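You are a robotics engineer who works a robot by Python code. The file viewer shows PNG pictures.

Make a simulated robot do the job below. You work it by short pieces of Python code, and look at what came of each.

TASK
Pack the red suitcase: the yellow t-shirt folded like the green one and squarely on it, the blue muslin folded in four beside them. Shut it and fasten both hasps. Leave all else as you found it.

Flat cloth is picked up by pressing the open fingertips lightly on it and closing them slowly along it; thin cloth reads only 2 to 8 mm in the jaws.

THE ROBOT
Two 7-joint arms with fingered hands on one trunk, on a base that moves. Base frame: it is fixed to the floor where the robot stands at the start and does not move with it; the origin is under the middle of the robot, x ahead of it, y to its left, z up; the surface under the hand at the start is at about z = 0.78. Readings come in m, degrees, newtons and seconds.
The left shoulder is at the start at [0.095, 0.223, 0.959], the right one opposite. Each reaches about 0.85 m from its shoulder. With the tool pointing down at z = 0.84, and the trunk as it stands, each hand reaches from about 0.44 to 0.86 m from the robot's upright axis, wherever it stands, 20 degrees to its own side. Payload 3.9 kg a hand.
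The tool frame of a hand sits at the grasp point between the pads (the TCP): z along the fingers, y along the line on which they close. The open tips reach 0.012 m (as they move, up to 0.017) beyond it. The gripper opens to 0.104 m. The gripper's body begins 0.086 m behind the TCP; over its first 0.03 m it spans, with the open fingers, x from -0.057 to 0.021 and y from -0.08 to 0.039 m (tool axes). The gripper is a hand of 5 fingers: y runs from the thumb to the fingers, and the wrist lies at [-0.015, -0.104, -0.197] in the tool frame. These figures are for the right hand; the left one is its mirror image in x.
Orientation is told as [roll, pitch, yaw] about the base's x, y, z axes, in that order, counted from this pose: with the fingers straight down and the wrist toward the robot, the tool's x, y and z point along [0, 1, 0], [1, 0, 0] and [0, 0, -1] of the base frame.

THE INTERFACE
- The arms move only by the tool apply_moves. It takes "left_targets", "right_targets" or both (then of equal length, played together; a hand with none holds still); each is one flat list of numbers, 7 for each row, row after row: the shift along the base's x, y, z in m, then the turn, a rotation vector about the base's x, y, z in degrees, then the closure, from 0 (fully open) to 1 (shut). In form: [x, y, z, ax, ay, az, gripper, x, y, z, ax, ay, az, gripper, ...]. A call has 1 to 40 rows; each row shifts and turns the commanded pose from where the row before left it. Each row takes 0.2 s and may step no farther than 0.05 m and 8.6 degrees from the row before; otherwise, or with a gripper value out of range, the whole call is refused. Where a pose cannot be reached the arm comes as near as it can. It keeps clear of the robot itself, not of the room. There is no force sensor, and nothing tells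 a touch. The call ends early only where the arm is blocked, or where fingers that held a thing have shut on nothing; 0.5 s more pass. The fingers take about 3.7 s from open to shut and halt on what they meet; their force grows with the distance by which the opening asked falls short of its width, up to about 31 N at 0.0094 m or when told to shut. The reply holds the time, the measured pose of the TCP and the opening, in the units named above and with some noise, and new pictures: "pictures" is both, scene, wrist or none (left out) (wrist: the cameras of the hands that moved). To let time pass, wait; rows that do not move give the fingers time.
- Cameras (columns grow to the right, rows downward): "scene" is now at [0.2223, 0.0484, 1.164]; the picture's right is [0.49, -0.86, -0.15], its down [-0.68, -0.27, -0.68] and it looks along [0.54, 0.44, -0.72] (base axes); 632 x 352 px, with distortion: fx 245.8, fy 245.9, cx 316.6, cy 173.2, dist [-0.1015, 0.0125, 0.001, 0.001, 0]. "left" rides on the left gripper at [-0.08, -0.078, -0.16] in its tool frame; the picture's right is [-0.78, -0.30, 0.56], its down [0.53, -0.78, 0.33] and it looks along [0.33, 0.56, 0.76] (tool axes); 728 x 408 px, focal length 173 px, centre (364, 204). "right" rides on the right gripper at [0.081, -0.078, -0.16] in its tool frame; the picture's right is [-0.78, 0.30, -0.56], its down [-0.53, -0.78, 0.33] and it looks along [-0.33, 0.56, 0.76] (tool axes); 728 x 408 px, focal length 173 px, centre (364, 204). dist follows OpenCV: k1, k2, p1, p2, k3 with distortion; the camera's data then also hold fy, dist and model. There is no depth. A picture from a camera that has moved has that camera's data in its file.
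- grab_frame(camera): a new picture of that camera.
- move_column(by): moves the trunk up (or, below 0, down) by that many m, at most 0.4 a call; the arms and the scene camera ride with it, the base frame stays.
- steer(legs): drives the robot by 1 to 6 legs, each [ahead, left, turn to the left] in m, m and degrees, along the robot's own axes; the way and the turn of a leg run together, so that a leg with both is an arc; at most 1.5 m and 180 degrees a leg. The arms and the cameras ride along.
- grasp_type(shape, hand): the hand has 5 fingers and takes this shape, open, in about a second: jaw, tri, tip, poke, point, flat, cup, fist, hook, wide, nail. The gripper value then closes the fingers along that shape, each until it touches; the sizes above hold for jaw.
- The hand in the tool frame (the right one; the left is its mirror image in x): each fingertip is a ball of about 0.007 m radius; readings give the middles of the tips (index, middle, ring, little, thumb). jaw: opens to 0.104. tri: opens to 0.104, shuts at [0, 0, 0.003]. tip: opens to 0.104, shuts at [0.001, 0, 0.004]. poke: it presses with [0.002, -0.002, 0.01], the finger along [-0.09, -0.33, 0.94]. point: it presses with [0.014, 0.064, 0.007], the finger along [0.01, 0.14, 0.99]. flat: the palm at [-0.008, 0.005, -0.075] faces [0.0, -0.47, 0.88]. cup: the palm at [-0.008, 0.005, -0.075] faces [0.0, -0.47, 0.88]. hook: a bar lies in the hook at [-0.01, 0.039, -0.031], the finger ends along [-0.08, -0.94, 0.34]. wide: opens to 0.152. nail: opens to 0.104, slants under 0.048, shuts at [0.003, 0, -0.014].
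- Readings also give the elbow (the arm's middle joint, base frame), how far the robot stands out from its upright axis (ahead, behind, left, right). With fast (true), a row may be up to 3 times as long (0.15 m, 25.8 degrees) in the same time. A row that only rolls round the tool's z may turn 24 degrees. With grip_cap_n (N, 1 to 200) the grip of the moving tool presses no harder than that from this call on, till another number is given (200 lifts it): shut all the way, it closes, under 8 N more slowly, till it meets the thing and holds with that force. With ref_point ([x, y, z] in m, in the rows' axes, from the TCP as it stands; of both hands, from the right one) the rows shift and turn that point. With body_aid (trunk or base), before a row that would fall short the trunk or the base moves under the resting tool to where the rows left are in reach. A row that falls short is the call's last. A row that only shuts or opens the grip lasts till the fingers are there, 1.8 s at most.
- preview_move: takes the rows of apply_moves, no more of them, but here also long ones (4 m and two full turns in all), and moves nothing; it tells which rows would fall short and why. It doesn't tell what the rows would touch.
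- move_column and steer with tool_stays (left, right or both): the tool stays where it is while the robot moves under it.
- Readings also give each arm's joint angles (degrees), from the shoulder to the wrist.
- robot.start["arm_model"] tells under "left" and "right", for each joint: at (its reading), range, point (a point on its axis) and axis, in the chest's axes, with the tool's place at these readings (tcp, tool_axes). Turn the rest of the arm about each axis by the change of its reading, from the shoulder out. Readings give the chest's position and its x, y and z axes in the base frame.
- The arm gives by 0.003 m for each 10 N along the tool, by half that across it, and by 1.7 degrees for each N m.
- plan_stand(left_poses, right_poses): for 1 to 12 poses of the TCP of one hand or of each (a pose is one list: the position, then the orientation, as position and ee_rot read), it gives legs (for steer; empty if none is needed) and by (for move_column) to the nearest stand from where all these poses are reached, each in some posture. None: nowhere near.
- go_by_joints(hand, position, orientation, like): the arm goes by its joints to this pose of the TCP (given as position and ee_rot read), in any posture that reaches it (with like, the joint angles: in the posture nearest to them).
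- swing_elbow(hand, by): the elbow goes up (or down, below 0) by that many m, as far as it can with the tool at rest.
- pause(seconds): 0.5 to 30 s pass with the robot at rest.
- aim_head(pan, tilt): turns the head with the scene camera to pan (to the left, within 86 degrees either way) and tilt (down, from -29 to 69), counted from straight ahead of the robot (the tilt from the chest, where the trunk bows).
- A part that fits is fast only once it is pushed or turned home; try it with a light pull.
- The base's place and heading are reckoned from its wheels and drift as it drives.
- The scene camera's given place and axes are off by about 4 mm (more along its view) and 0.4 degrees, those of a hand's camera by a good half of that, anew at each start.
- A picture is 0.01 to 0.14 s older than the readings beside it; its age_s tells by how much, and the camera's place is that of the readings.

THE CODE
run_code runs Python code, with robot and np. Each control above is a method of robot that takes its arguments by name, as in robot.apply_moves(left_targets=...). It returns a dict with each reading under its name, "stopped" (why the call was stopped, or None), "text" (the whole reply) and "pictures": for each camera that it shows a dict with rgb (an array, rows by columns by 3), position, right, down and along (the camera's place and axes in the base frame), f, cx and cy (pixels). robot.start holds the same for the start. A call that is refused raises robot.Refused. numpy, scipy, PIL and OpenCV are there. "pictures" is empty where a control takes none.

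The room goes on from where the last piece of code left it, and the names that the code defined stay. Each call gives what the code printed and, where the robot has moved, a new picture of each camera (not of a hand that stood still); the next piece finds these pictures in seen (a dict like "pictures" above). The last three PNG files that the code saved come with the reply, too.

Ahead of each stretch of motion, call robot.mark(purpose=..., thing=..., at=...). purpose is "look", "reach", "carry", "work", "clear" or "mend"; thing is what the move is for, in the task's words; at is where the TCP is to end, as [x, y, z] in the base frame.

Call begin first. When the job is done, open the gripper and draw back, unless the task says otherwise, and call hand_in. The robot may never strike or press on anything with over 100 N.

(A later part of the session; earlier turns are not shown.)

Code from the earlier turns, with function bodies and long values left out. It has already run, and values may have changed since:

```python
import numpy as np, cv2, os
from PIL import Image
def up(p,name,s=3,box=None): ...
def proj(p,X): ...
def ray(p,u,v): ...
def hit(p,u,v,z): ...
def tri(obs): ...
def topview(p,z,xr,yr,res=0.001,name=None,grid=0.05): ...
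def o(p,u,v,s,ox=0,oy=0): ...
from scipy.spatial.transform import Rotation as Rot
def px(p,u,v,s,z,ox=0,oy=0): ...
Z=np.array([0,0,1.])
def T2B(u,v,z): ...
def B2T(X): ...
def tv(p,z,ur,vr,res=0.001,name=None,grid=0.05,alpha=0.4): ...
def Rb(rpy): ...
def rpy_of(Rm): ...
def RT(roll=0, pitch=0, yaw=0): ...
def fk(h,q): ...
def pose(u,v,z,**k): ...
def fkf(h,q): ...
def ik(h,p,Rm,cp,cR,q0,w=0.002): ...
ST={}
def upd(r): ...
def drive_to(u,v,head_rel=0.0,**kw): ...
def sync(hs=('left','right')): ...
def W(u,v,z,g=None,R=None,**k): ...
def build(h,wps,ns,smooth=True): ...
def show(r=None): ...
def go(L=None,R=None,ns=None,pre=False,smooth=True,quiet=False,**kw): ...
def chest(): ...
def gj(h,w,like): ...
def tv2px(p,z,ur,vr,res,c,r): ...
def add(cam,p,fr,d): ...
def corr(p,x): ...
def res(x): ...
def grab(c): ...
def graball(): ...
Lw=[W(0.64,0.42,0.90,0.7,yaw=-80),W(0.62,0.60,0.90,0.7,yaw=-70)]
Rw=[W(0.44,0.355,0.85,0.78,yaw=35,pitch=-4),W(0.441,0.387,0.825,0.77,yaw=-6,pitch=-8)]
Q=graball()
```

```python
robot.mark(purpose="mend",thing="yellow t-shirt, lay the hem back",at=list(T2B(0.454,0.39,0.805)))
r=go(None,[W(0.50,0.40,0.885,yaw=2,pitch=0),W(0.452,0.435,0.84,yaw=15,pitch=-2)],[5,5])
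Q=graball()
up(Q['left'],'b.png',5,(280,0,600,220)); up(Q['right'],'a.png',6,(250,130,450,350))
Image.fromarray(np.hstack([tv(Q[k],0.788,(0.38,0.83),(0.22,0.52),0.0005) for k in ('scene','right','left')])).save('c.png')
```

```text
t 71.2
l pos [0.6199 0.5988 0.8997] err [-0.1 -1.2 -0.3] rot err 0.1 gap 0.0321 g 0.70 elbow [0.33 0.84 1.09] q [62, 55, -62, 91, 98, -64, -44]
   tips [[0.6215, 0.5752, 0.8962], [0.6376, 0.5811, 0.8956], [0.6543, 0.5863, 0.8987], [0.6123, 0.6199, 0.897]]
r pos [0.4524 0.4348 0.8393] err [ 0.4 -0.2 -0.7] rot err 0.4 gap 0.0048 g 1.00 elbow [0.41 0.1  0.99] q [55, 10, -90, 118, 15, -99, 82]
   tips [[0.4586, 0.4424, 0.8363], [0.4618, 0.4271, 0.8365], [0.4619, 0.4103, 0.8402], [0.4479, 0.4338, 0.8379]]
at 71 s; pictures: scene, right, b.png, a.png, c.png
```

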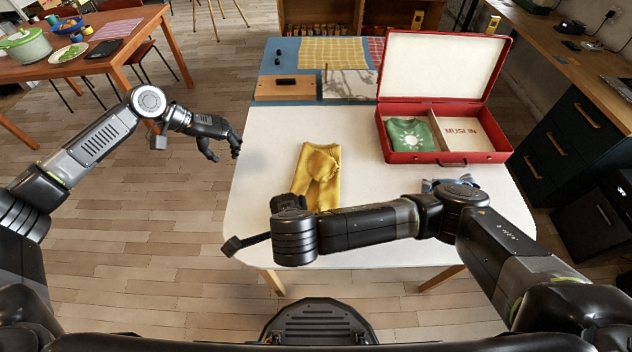

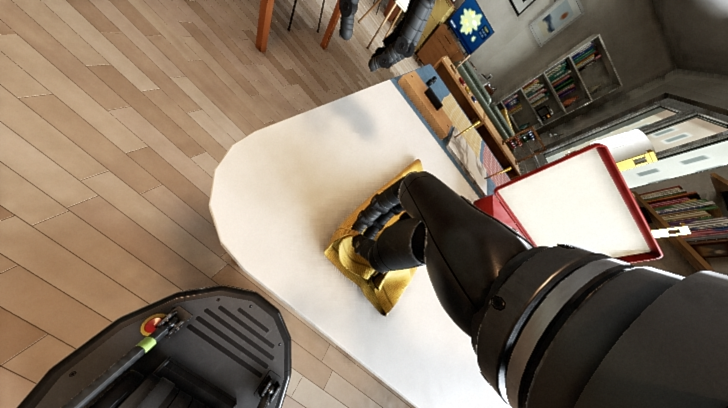

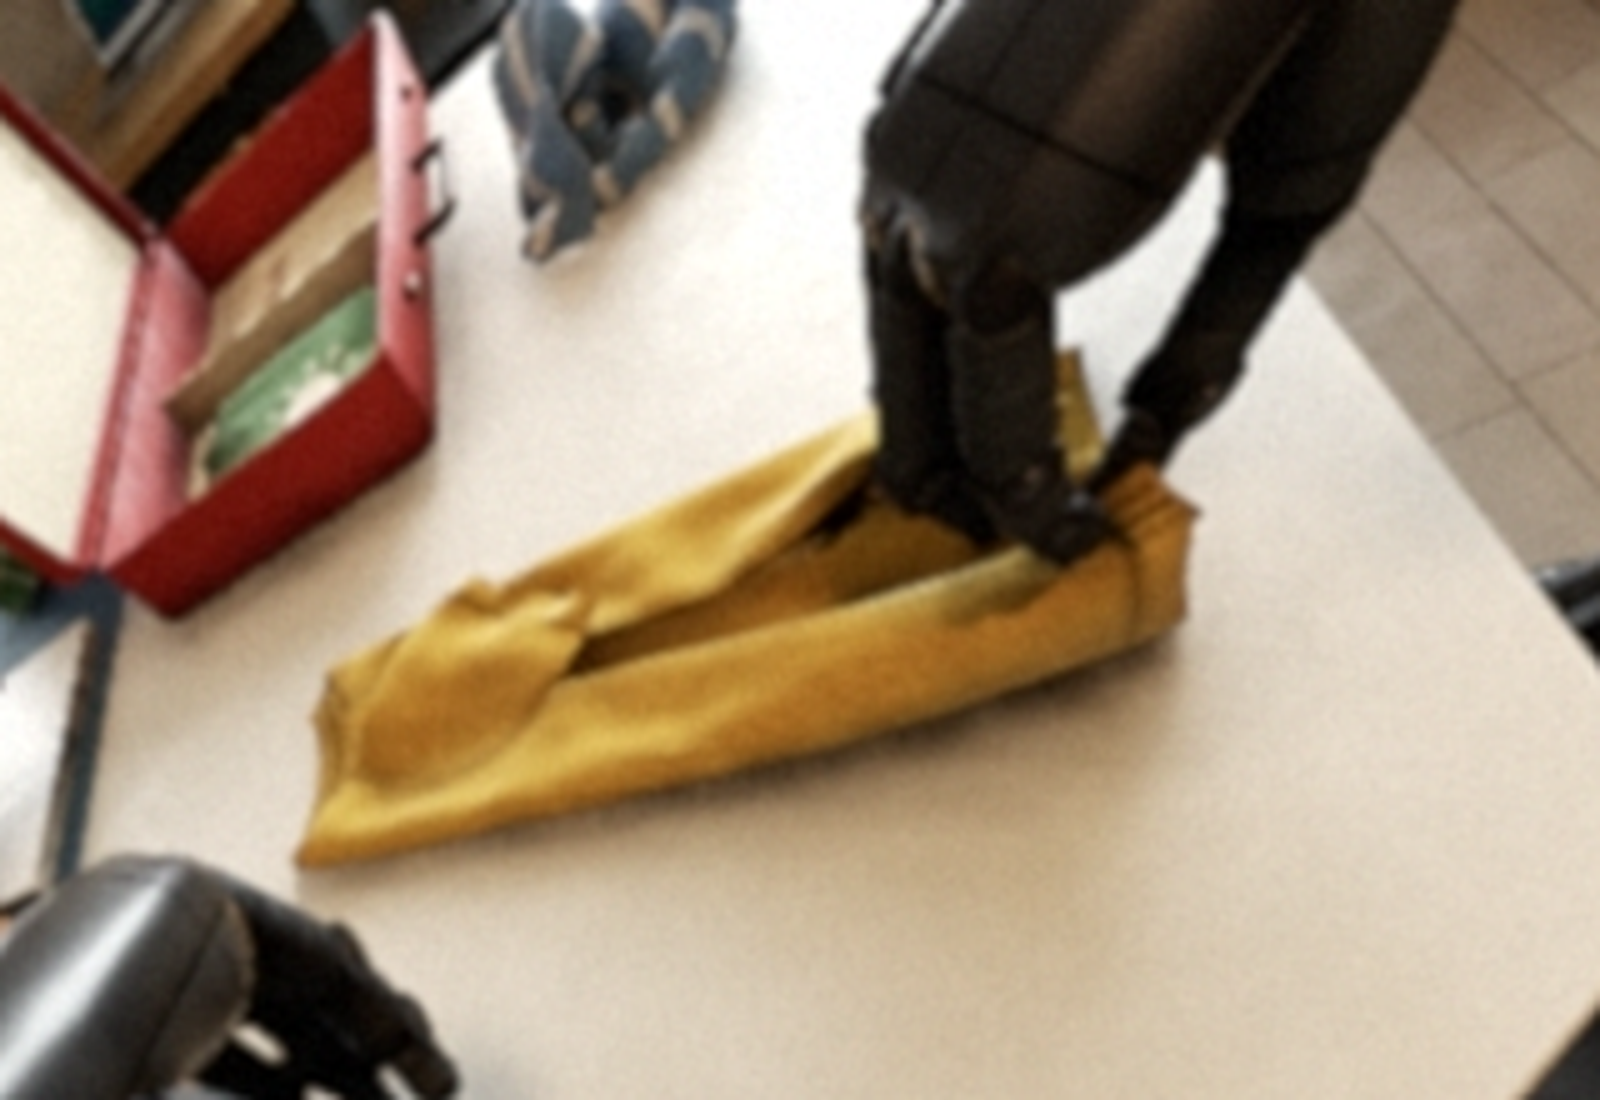

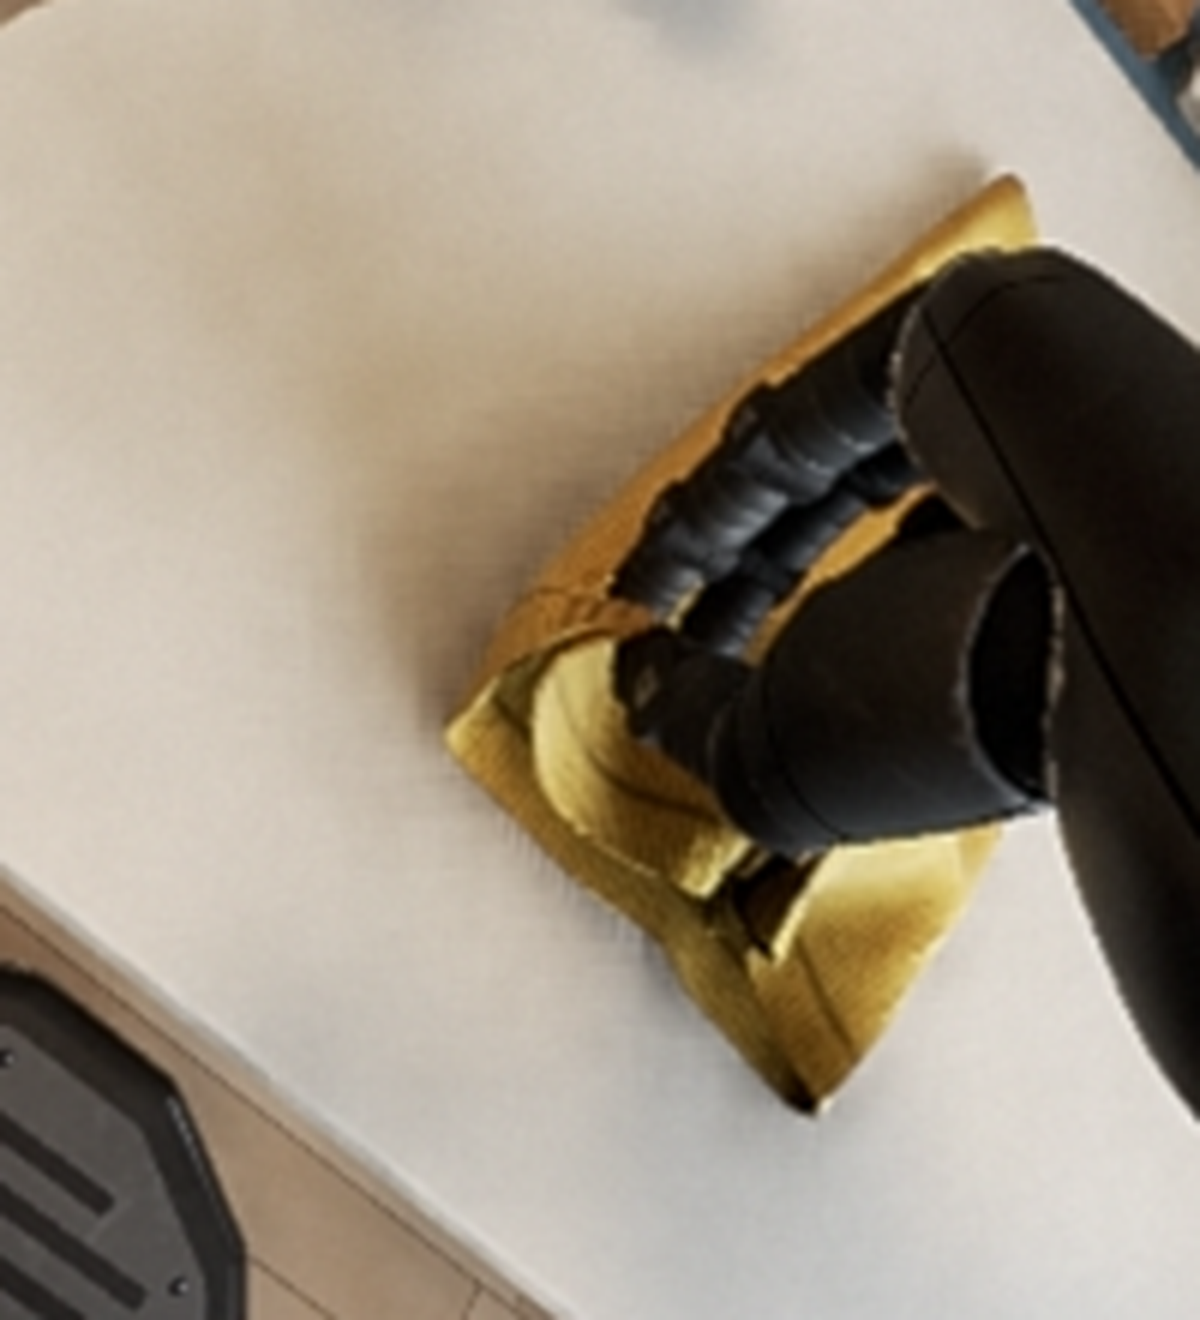

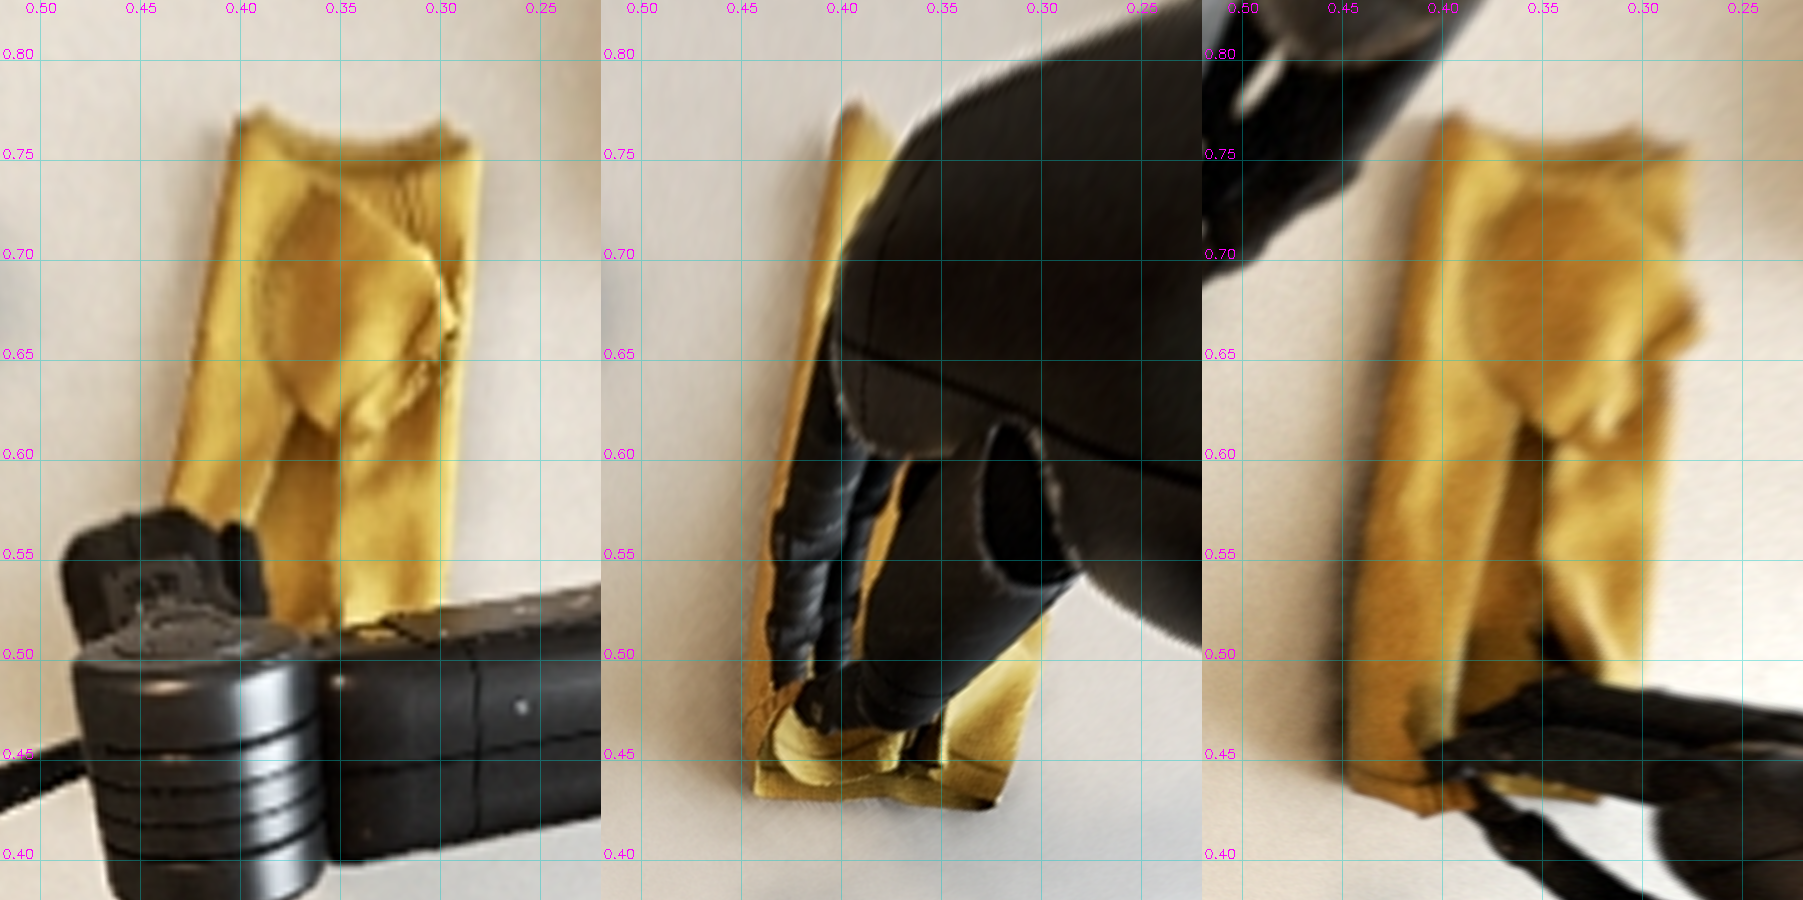

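```python
r=go(None,[W(0.452,0.418,0.818,yaw=15,pitch=-2),W(0.452,0.400,0.803,yaw=15,pitch=-2),W(0.452,0.398,0.803,0.8)],[3,3,4])
robot.mark(purpose="reach",thing="yellow t-shirt, both hem corners",at=list(T2B(0.445,0.33,0.795)))
Lw=[W(0.58,0.58,0.90,0.72,yaw=-78),W(0.49,0.52,0.88,0.74,yaw=-88),W(0.455,0.45,0.855,0.75,yaw=-95,roll=-8,pitch=-5)]
Rw=[W(0.452,0.385,0.84,0.78,yaw=30),W(0.445,0.335,0.86,0.76,yaw=62),W(0.44,0.31,0.855,0.75,yaw=84,roll=8,pitch=-5)]
r=go(Lw,Rw,[3,5,5],pre=True)
if 'every row' in r['text']:
    r=go(Lw,Rw,[3,5,5])
    Q=graball()
    up(Q['left'],'b.png',5,(260,130,520,380)); up(Q['right'],'a.png',5,(220,100,480,350))
    Image.fromarray(np.hstack([tv(Q[k],0.788,(0.38,0.83),(0.22,0.52),0.0005) for k in ('scene','right','left')])).save('c.png')
```

```text
t 73.9
l pos [0.6198 0.5989 0.8997] err [-0.2 -1.1 -0.3] rot err 0.0 gap 0.0321 g 0.70 elbow [0.33 0.84 1.09] q [62, 55, -62, 91, 98, -64, -44]
   tips [[0.6215, 0.5753, 0.8962], [0.6375, 0.5812, 0.8956], [0.6542, 0.5865, 0.8987], [0.6122, 0.62, 0.897]]
r pos [0.4521 0.3968 0.8025] err [ 0.1 -1.2 -0.5] rot err 0.5 gap 0.0212 g 0.80 elbow [0.39 0.06 0.98] q [52, 18, -93, 120, 11, -93, 83]
   tips [[0.4687, 0.4078, 0.7997], [0.4717, 0.3909, 0.7989], [0.4761, 0.3759, 0.8032], [0.4349, 0.3919, 0.7982]]
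left rows 13 max step 0.025 m 2.7 deg
right rows 13 max step 0.015 m 6.4 deg
every row is in reach
left fingertips at the last pose, as now bent (base frame): [[0.299, 0.54, 0.854], [0.315, 0.544, 0.855], [0.331, 0.548, 0.86], [0.345, 0.551, 0.875], [0.295, 0.586, 0.849]]
right fingertips at the last pose, as now bent (base frame): [[0.318, 0.444, 0.853], [0.334, 0.447, 0.854], [0.35, 0.45, 0.859], [0.365, 0.453, 0.872], [0.331, 0.41, 0.849]]
t 77.6
l pos [0.4538 0.4477 0.8556] err [-1.2 -2.3  0.6] rot err 0.2 gap 0.0261 g 0.75 elbow [0.31 0.84 1.05] q [50, 55, -70, 121, 86, -50, -43]
   tips [[0.4466, 0.4285, 0.8535], [0.4625, 0.4267, 0.8551], [0.4795, 0.4252, 0.8616], [0.4562, 0.4685, 0.8504]]
r pos [0.4399 0.3094 0.8542] err [-0.1 -0.6 -0.8] rot err 0.1 gap 0.0261 g 0.75 elbow [ 0.36 -0.11  1.12] q [76, 51, -104, 127, 65, -30, -5]
   tips [[0.4359, 0.33, 0.8522], [0.4535, 0.3268, 0.8541], [0.4686, 0.3252, 0.8589], [0.4375, 0.2892, 0.8476]]
at 78 s; pictures: scene, right, left, b.png, a.png, c.png
```

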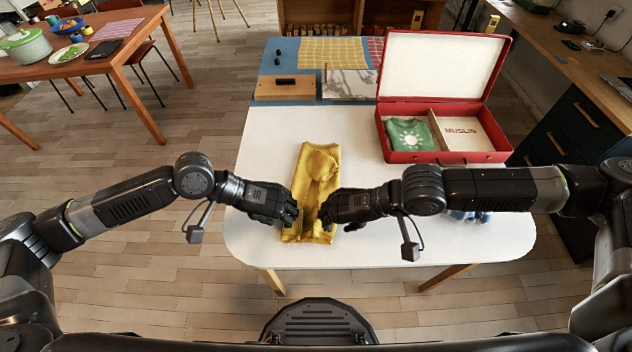

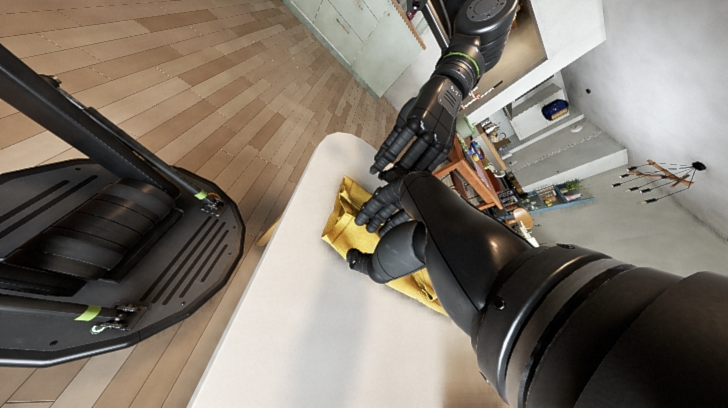

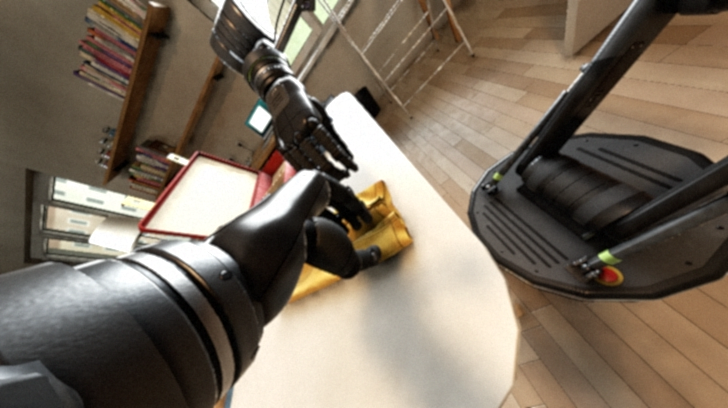

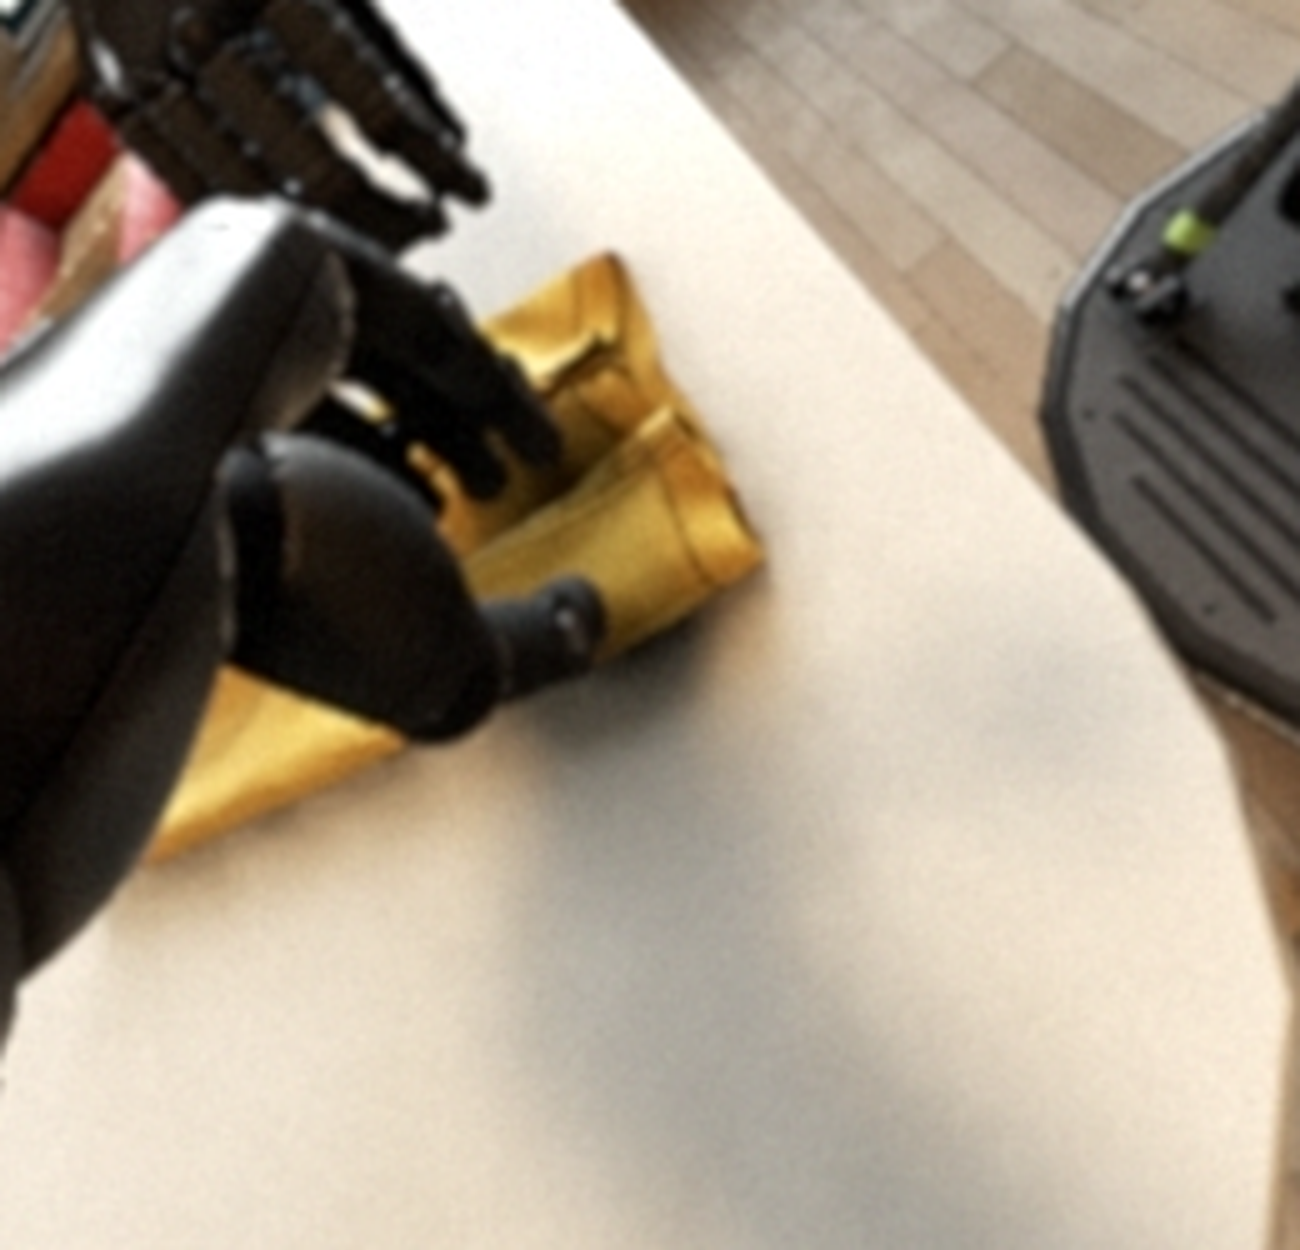

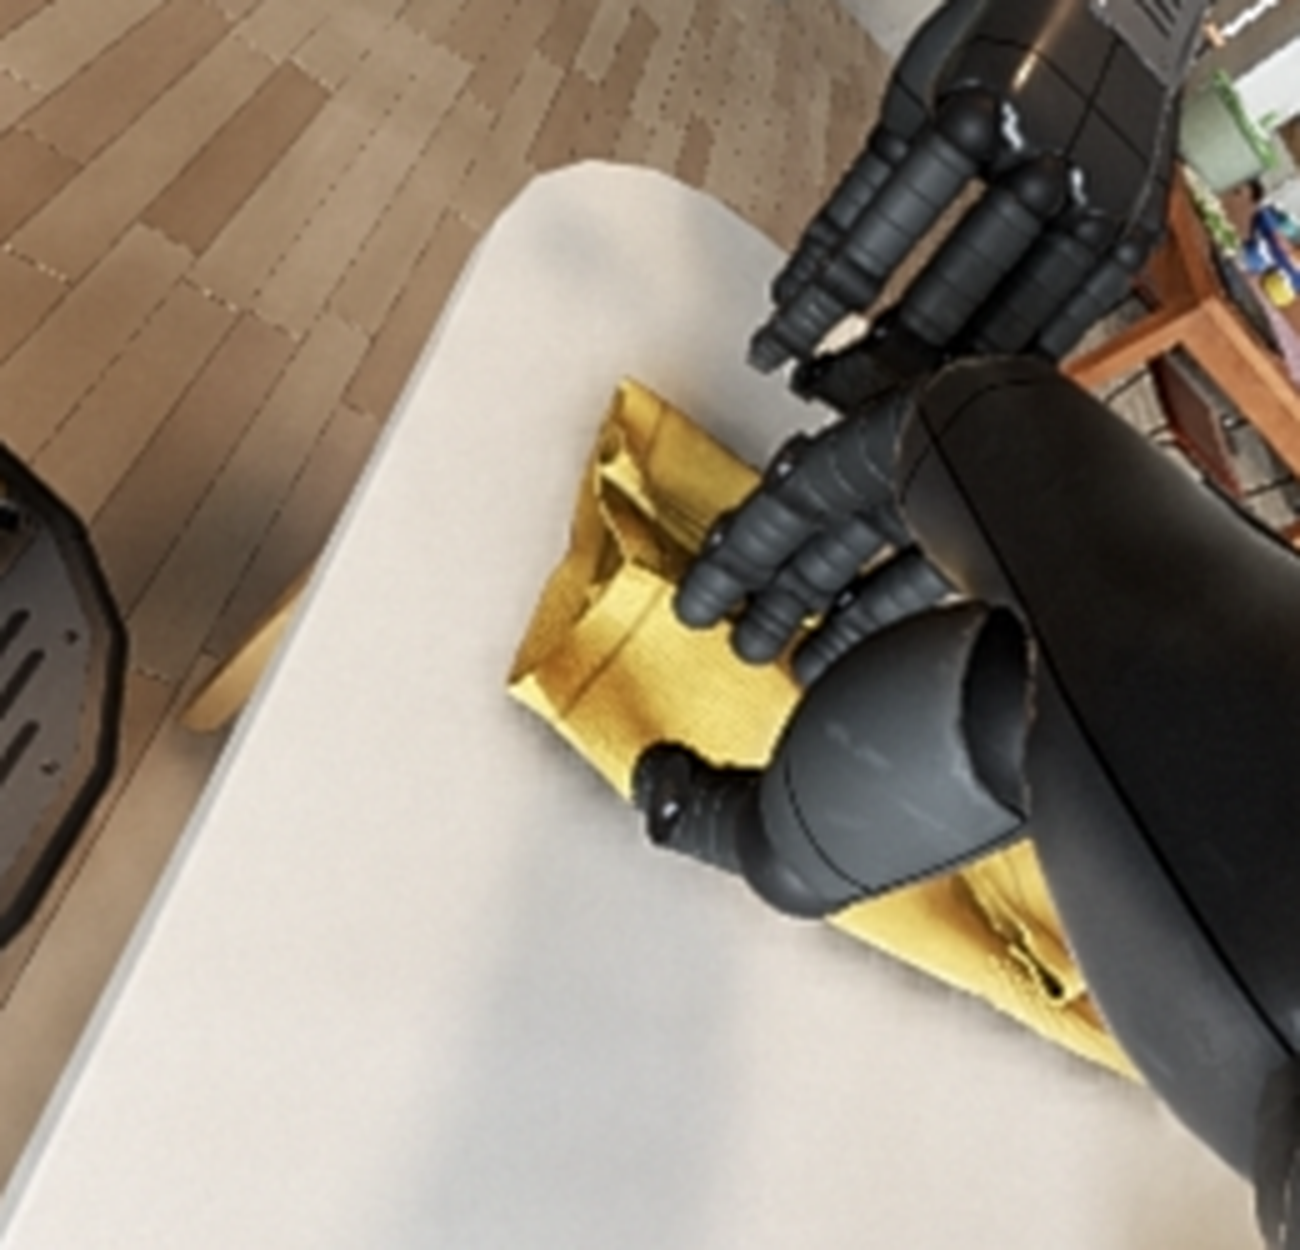

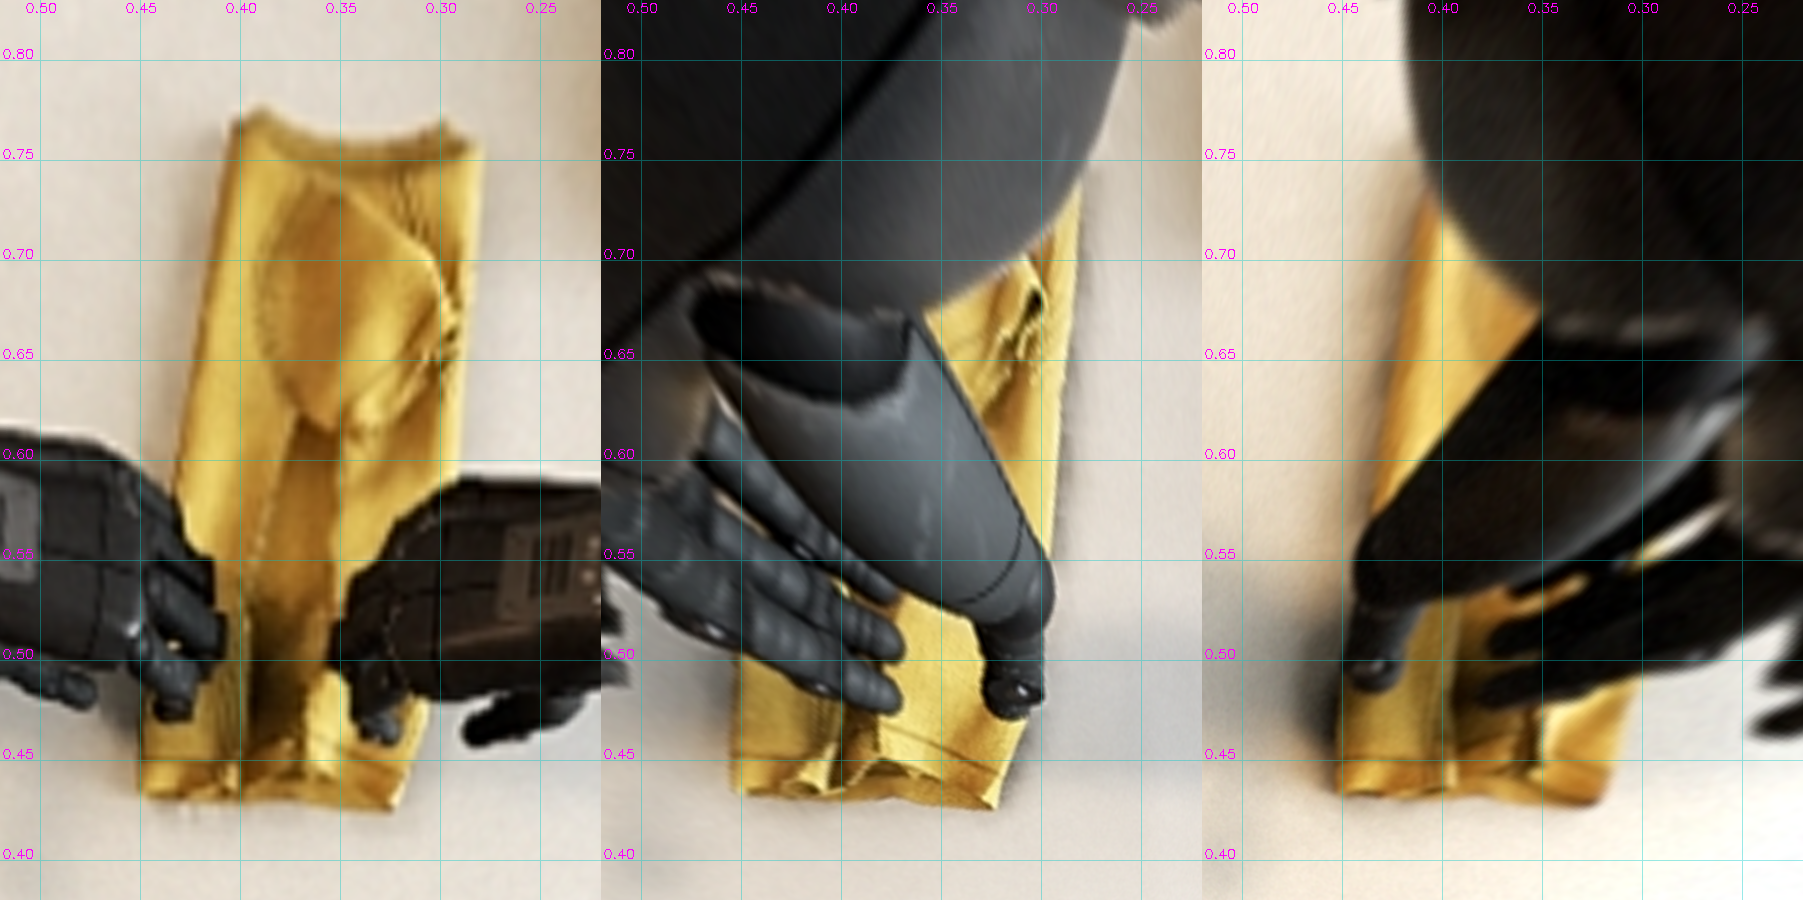

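```python
kl=dict(yaw=-97,roll=-7,pitch=-5); kr=dict(yaw=83,roll=7,pitch=-5)
r=go([W(0.451,0.444,0.82,**kl),W(0.451,0.443,0.80),W(0.451,0.443,0.7925),W(0.451,0.443,0.7922)],[W(0.443,0.325,0.82,**kr),W(0.443,0.327,0.80),W(0.443,0.327,0.7925),W(0.443,0.327,0.7922)],[3,2,2,1],grip_cap_n=8)
kl=dict(yaw=-97,roll=-4,pitch=-5); kr=dict(yaw=83,roll=4,pitch=-5)
r=go([W(0.451,0.438,0.7915,1.0,**kl),W(0.451,0.438,0.792)],[W(0.443,0.331,0.7915,1.0,**kr),W(0.443,0.331,0.792)],[8,2],grip_cap_n=8)
def arcpt(s,side,z,pitch,half=0.056):
    # s along the strip axis from the hem pinch
    a=np.radians(-7.4); c=np.array([0.447,0.3845])+s*np.array([np.cos(a),np.sin(a)])+side*half*np.array([-np.sin(a),np.cos(a)])
    Rm=Rot.from_rotvec(Z*a).as_matrix()@RT(yaw=-90*side,roll=-5*side,pitch=pitch)
    return W(c[0],c[1],z,R=Rm)
if min(ST['left_finger_gap'],ST['right_finger_gap'])>0.003:
    robot.mark(purpose="work",thing="yellow t-shirt, fold hem up to the collar",at=list(T2B(0.73,0.35,0.828)))
    r=go([arcpt(0.025,1,0.85,0),arcpt(0.13,1,0.915,12)],[arcpt(0.025,-1,0.85,0),arcpt(0.13,-1,0.915,12)],[4,7])
Q=graball()
up(Q['left'],'b.png',5,(260,130,520,380)); up(Q['right'],'a.png',5,(220,100,480,350))
Image.fromarray(np.hstack([tv(Q[k],0.788,(0.38,0.83),(0.22,0.52),0.0005) for k in ('scene','right','left')])).save('c.png')
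for pe in (30,20,10):
    go([arcpt(0.23,1,0.885,pe*.8),arcpt(0.28,1,0.83,pe)],[arcpt(0.23,-1,0.885,pe*.8),arcpt(0.28,-1,0.83,pe)],[6,5],pre=True)
```

```text
t 79.7
l pos [0.4497 0.4411 0.7951] err [-1.3 -1.9  2.9] rot err 0.2 gap 0.0267 g 0.75 elbow [0.31 0.82 1.03] q [45, 51, -73, 115, 82, -47, -48]
   tips [[0.4417, 0.4222, 0.7924], [0.4576, 0.4198, 0.7941], [0.4745, 0.4176, 0.8006], [0.4527, 0.4619, 0.7904]]
r pos [0.4424 0.3261 0.7948] err [-0.6 -0.9  2.6] rot err 0.5 gap 0.0268 g 0.75 elbow [ 0.37 -0.08  1.08] q [67, 45, -104, 119, 54, -29, 0]
   tips [[0.4387, 0.3466, 0.7924], [0.4564, 0.3432, 0.7943], [0.4713, 0.3415, 0.7991], [0.4415, 0.306, 0.7893]]
t 82.1
l pos [0.4497 0.4349 0.7944] err [-1.3 -3.1  2.4] rot err 0.2 gap 0.0108 g 1.00 elbow [0.32 0.81 1.02] q [47, 49, -74, 116, 78, -50, -43]
   tips [[0.4434, 0.4268, 0.7918], [0.46, 0.4245, 0.7925], [0.4764, 0.4249, 0.7958], [0.45, 0.4413, 0.7936]]
r pos [0.4427 0.3303 0.7916] err [-0.3 -0.7 -0.4] rot err 0.2 gap 0.0137 g 1.00 elbow [ 0.37 -0.07  1.07] q [67, 43, -103, 119, 52, -33, 2]
   tips [[0.4384, 0.341, 0.7901], [0.4553, 0.3401, 0.791], [0.4705, 0.3354, 0.7946], [0.4421, 0.3258, 0.7905]]
t 85.4
l pos [0.5834 0.4211 0.9143] err [ 0.3 -2.2 -0.7] rot err 0.4 gap 0.0049 g 1.00 elbow [0.42 0.73 1.07] q [68, 30, -67, 79, 108, -79, -52]
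   tips [[0.5753, 0.4128, 0.9128], [0.5926, 0.4122, 0.9102], [0.6104, 0.4126, 0.9071], [0.5836, 0.4267, 0.9124]]
r pos [0.5699 0.3112 0.9135] err [ 1.2 -1.  -1.5] rot err 0.0 gap 0.0134 g 1.00 elbow [ 0.42 -0.05  1.14] q [83, 37, -92, 90, 118, -53, -40]
   tips [[0.5652, 0.3219, 0.9137], [0.5817, 0.3214, 0.9098], [0.5974, 0.3169, 0.9087], [0.5693, 0.3059, 0.9127]]
left rows 11 max step 0.020 m 2.0 deg
right rows 11 max step 0.020 m 2.0 deg
left hand would fall short: row 5, 6, 7, 8, 9, 10, 11 (row 5: the arm is stretched; short by 0.005 m and 1.0 degrees; the last pose is in reach with the trunk moved by -0.25 m; with body_aid the robot looks for a place from which the rows are in reach)
right hand would fall short: row 8, 9, 10, 11 (row 8: joint 4 at its end (1 is at the shoulder); short by 0.017 m and 1.0 degrees; the last pose is in reach with the trunk moved by -0.25 m; with body_aid the robot looks for a place from which the rows are in reach)
left fingertips at the last pose, as now bent (base frame): [[0.571, 0.593, 0.83], [0.586, 0.596, 0.823], [0.601, 0.602, 0.816], [0.621, 0.604, 0.821], [0.574, 0.609, 0.829]]
right fingertips at the last pose, as now bent (base frame): [[0.589, 0.503, 0.832], [0.603, 0.507, 0.823], [0.618, 0.509, 0.817], [0.637, 0.514, 0.819], [0.598, 0.49, 0.829]]
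left rows 11 max step 0.020 m 0.8 deg
right rows 11 max step 0.020 m 0.8 deg
left hand would fall short: row 7, 8, 9, 10, 11 (row 7: the arm is stretched; short by 0.015 m and 1.0 degrees; the last pose is in reach with the trunk moved by -0.2 m; with body_aid the robot looks for a place from which the rows are in reach)
right hand would fall short: row 9, 10, 11 (row 9: the arm is stretched; short by 0.004 m and 0.0 degrees; the last pose is in reach with the trunk moved by -0.2 m; with body_aid the robot looks for a place from which the rows are in reach)
left fingertips at the last pose, as now bent (base frame): [[0.572, 0.593, 0.829], [0.588, 0.596, 0.824], [0.603, 0.603, 0.82], [0.622, 0.605, 0.828], [0.575, 0.609, 0.829]]
right fingertips at the last pose, as now bent (base frame): [[0.589, 0.503, 0.83], [0.604, 0.507, 0.825], [0.62, 0.509, 0.821], [0.639, 0.513, 0.827], [0.598, 0.49, 0.829]]
left rows 11 max step 0.020 m 0.7 deg
right rows 11 max step 0.020 m 0.7 deg
left hand would fall short: row 9, 10, 11 (row 9: the arm is stretched; short by 0.015 m and 0.0 degrees; the last pose is in reach with the trunk moved by -0.2 m; with body_aid the robot looks for a place from which the rows are in reach)
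left fingertips at the last pose, as now bent (base frame): [[0.572, 0.593, 0.828], [0.589, 0.597, 0.826], [0.605, 0.604, 0.825], [0.622, 0.606, 0.836], [0.575, 0.609, 0.829]]
right fingertips at the last pose, as now bent (base frame): [[0.589, 0.503, 0.829], [0.605, 0.507, 0.826], [0.621, 0.508, 0.826], [0.639, 0.513, 0.835], [0.598, 0.49, 0.829]]
at 86 s; pictures: scene, right, left, b.png, a.png, c.png
```

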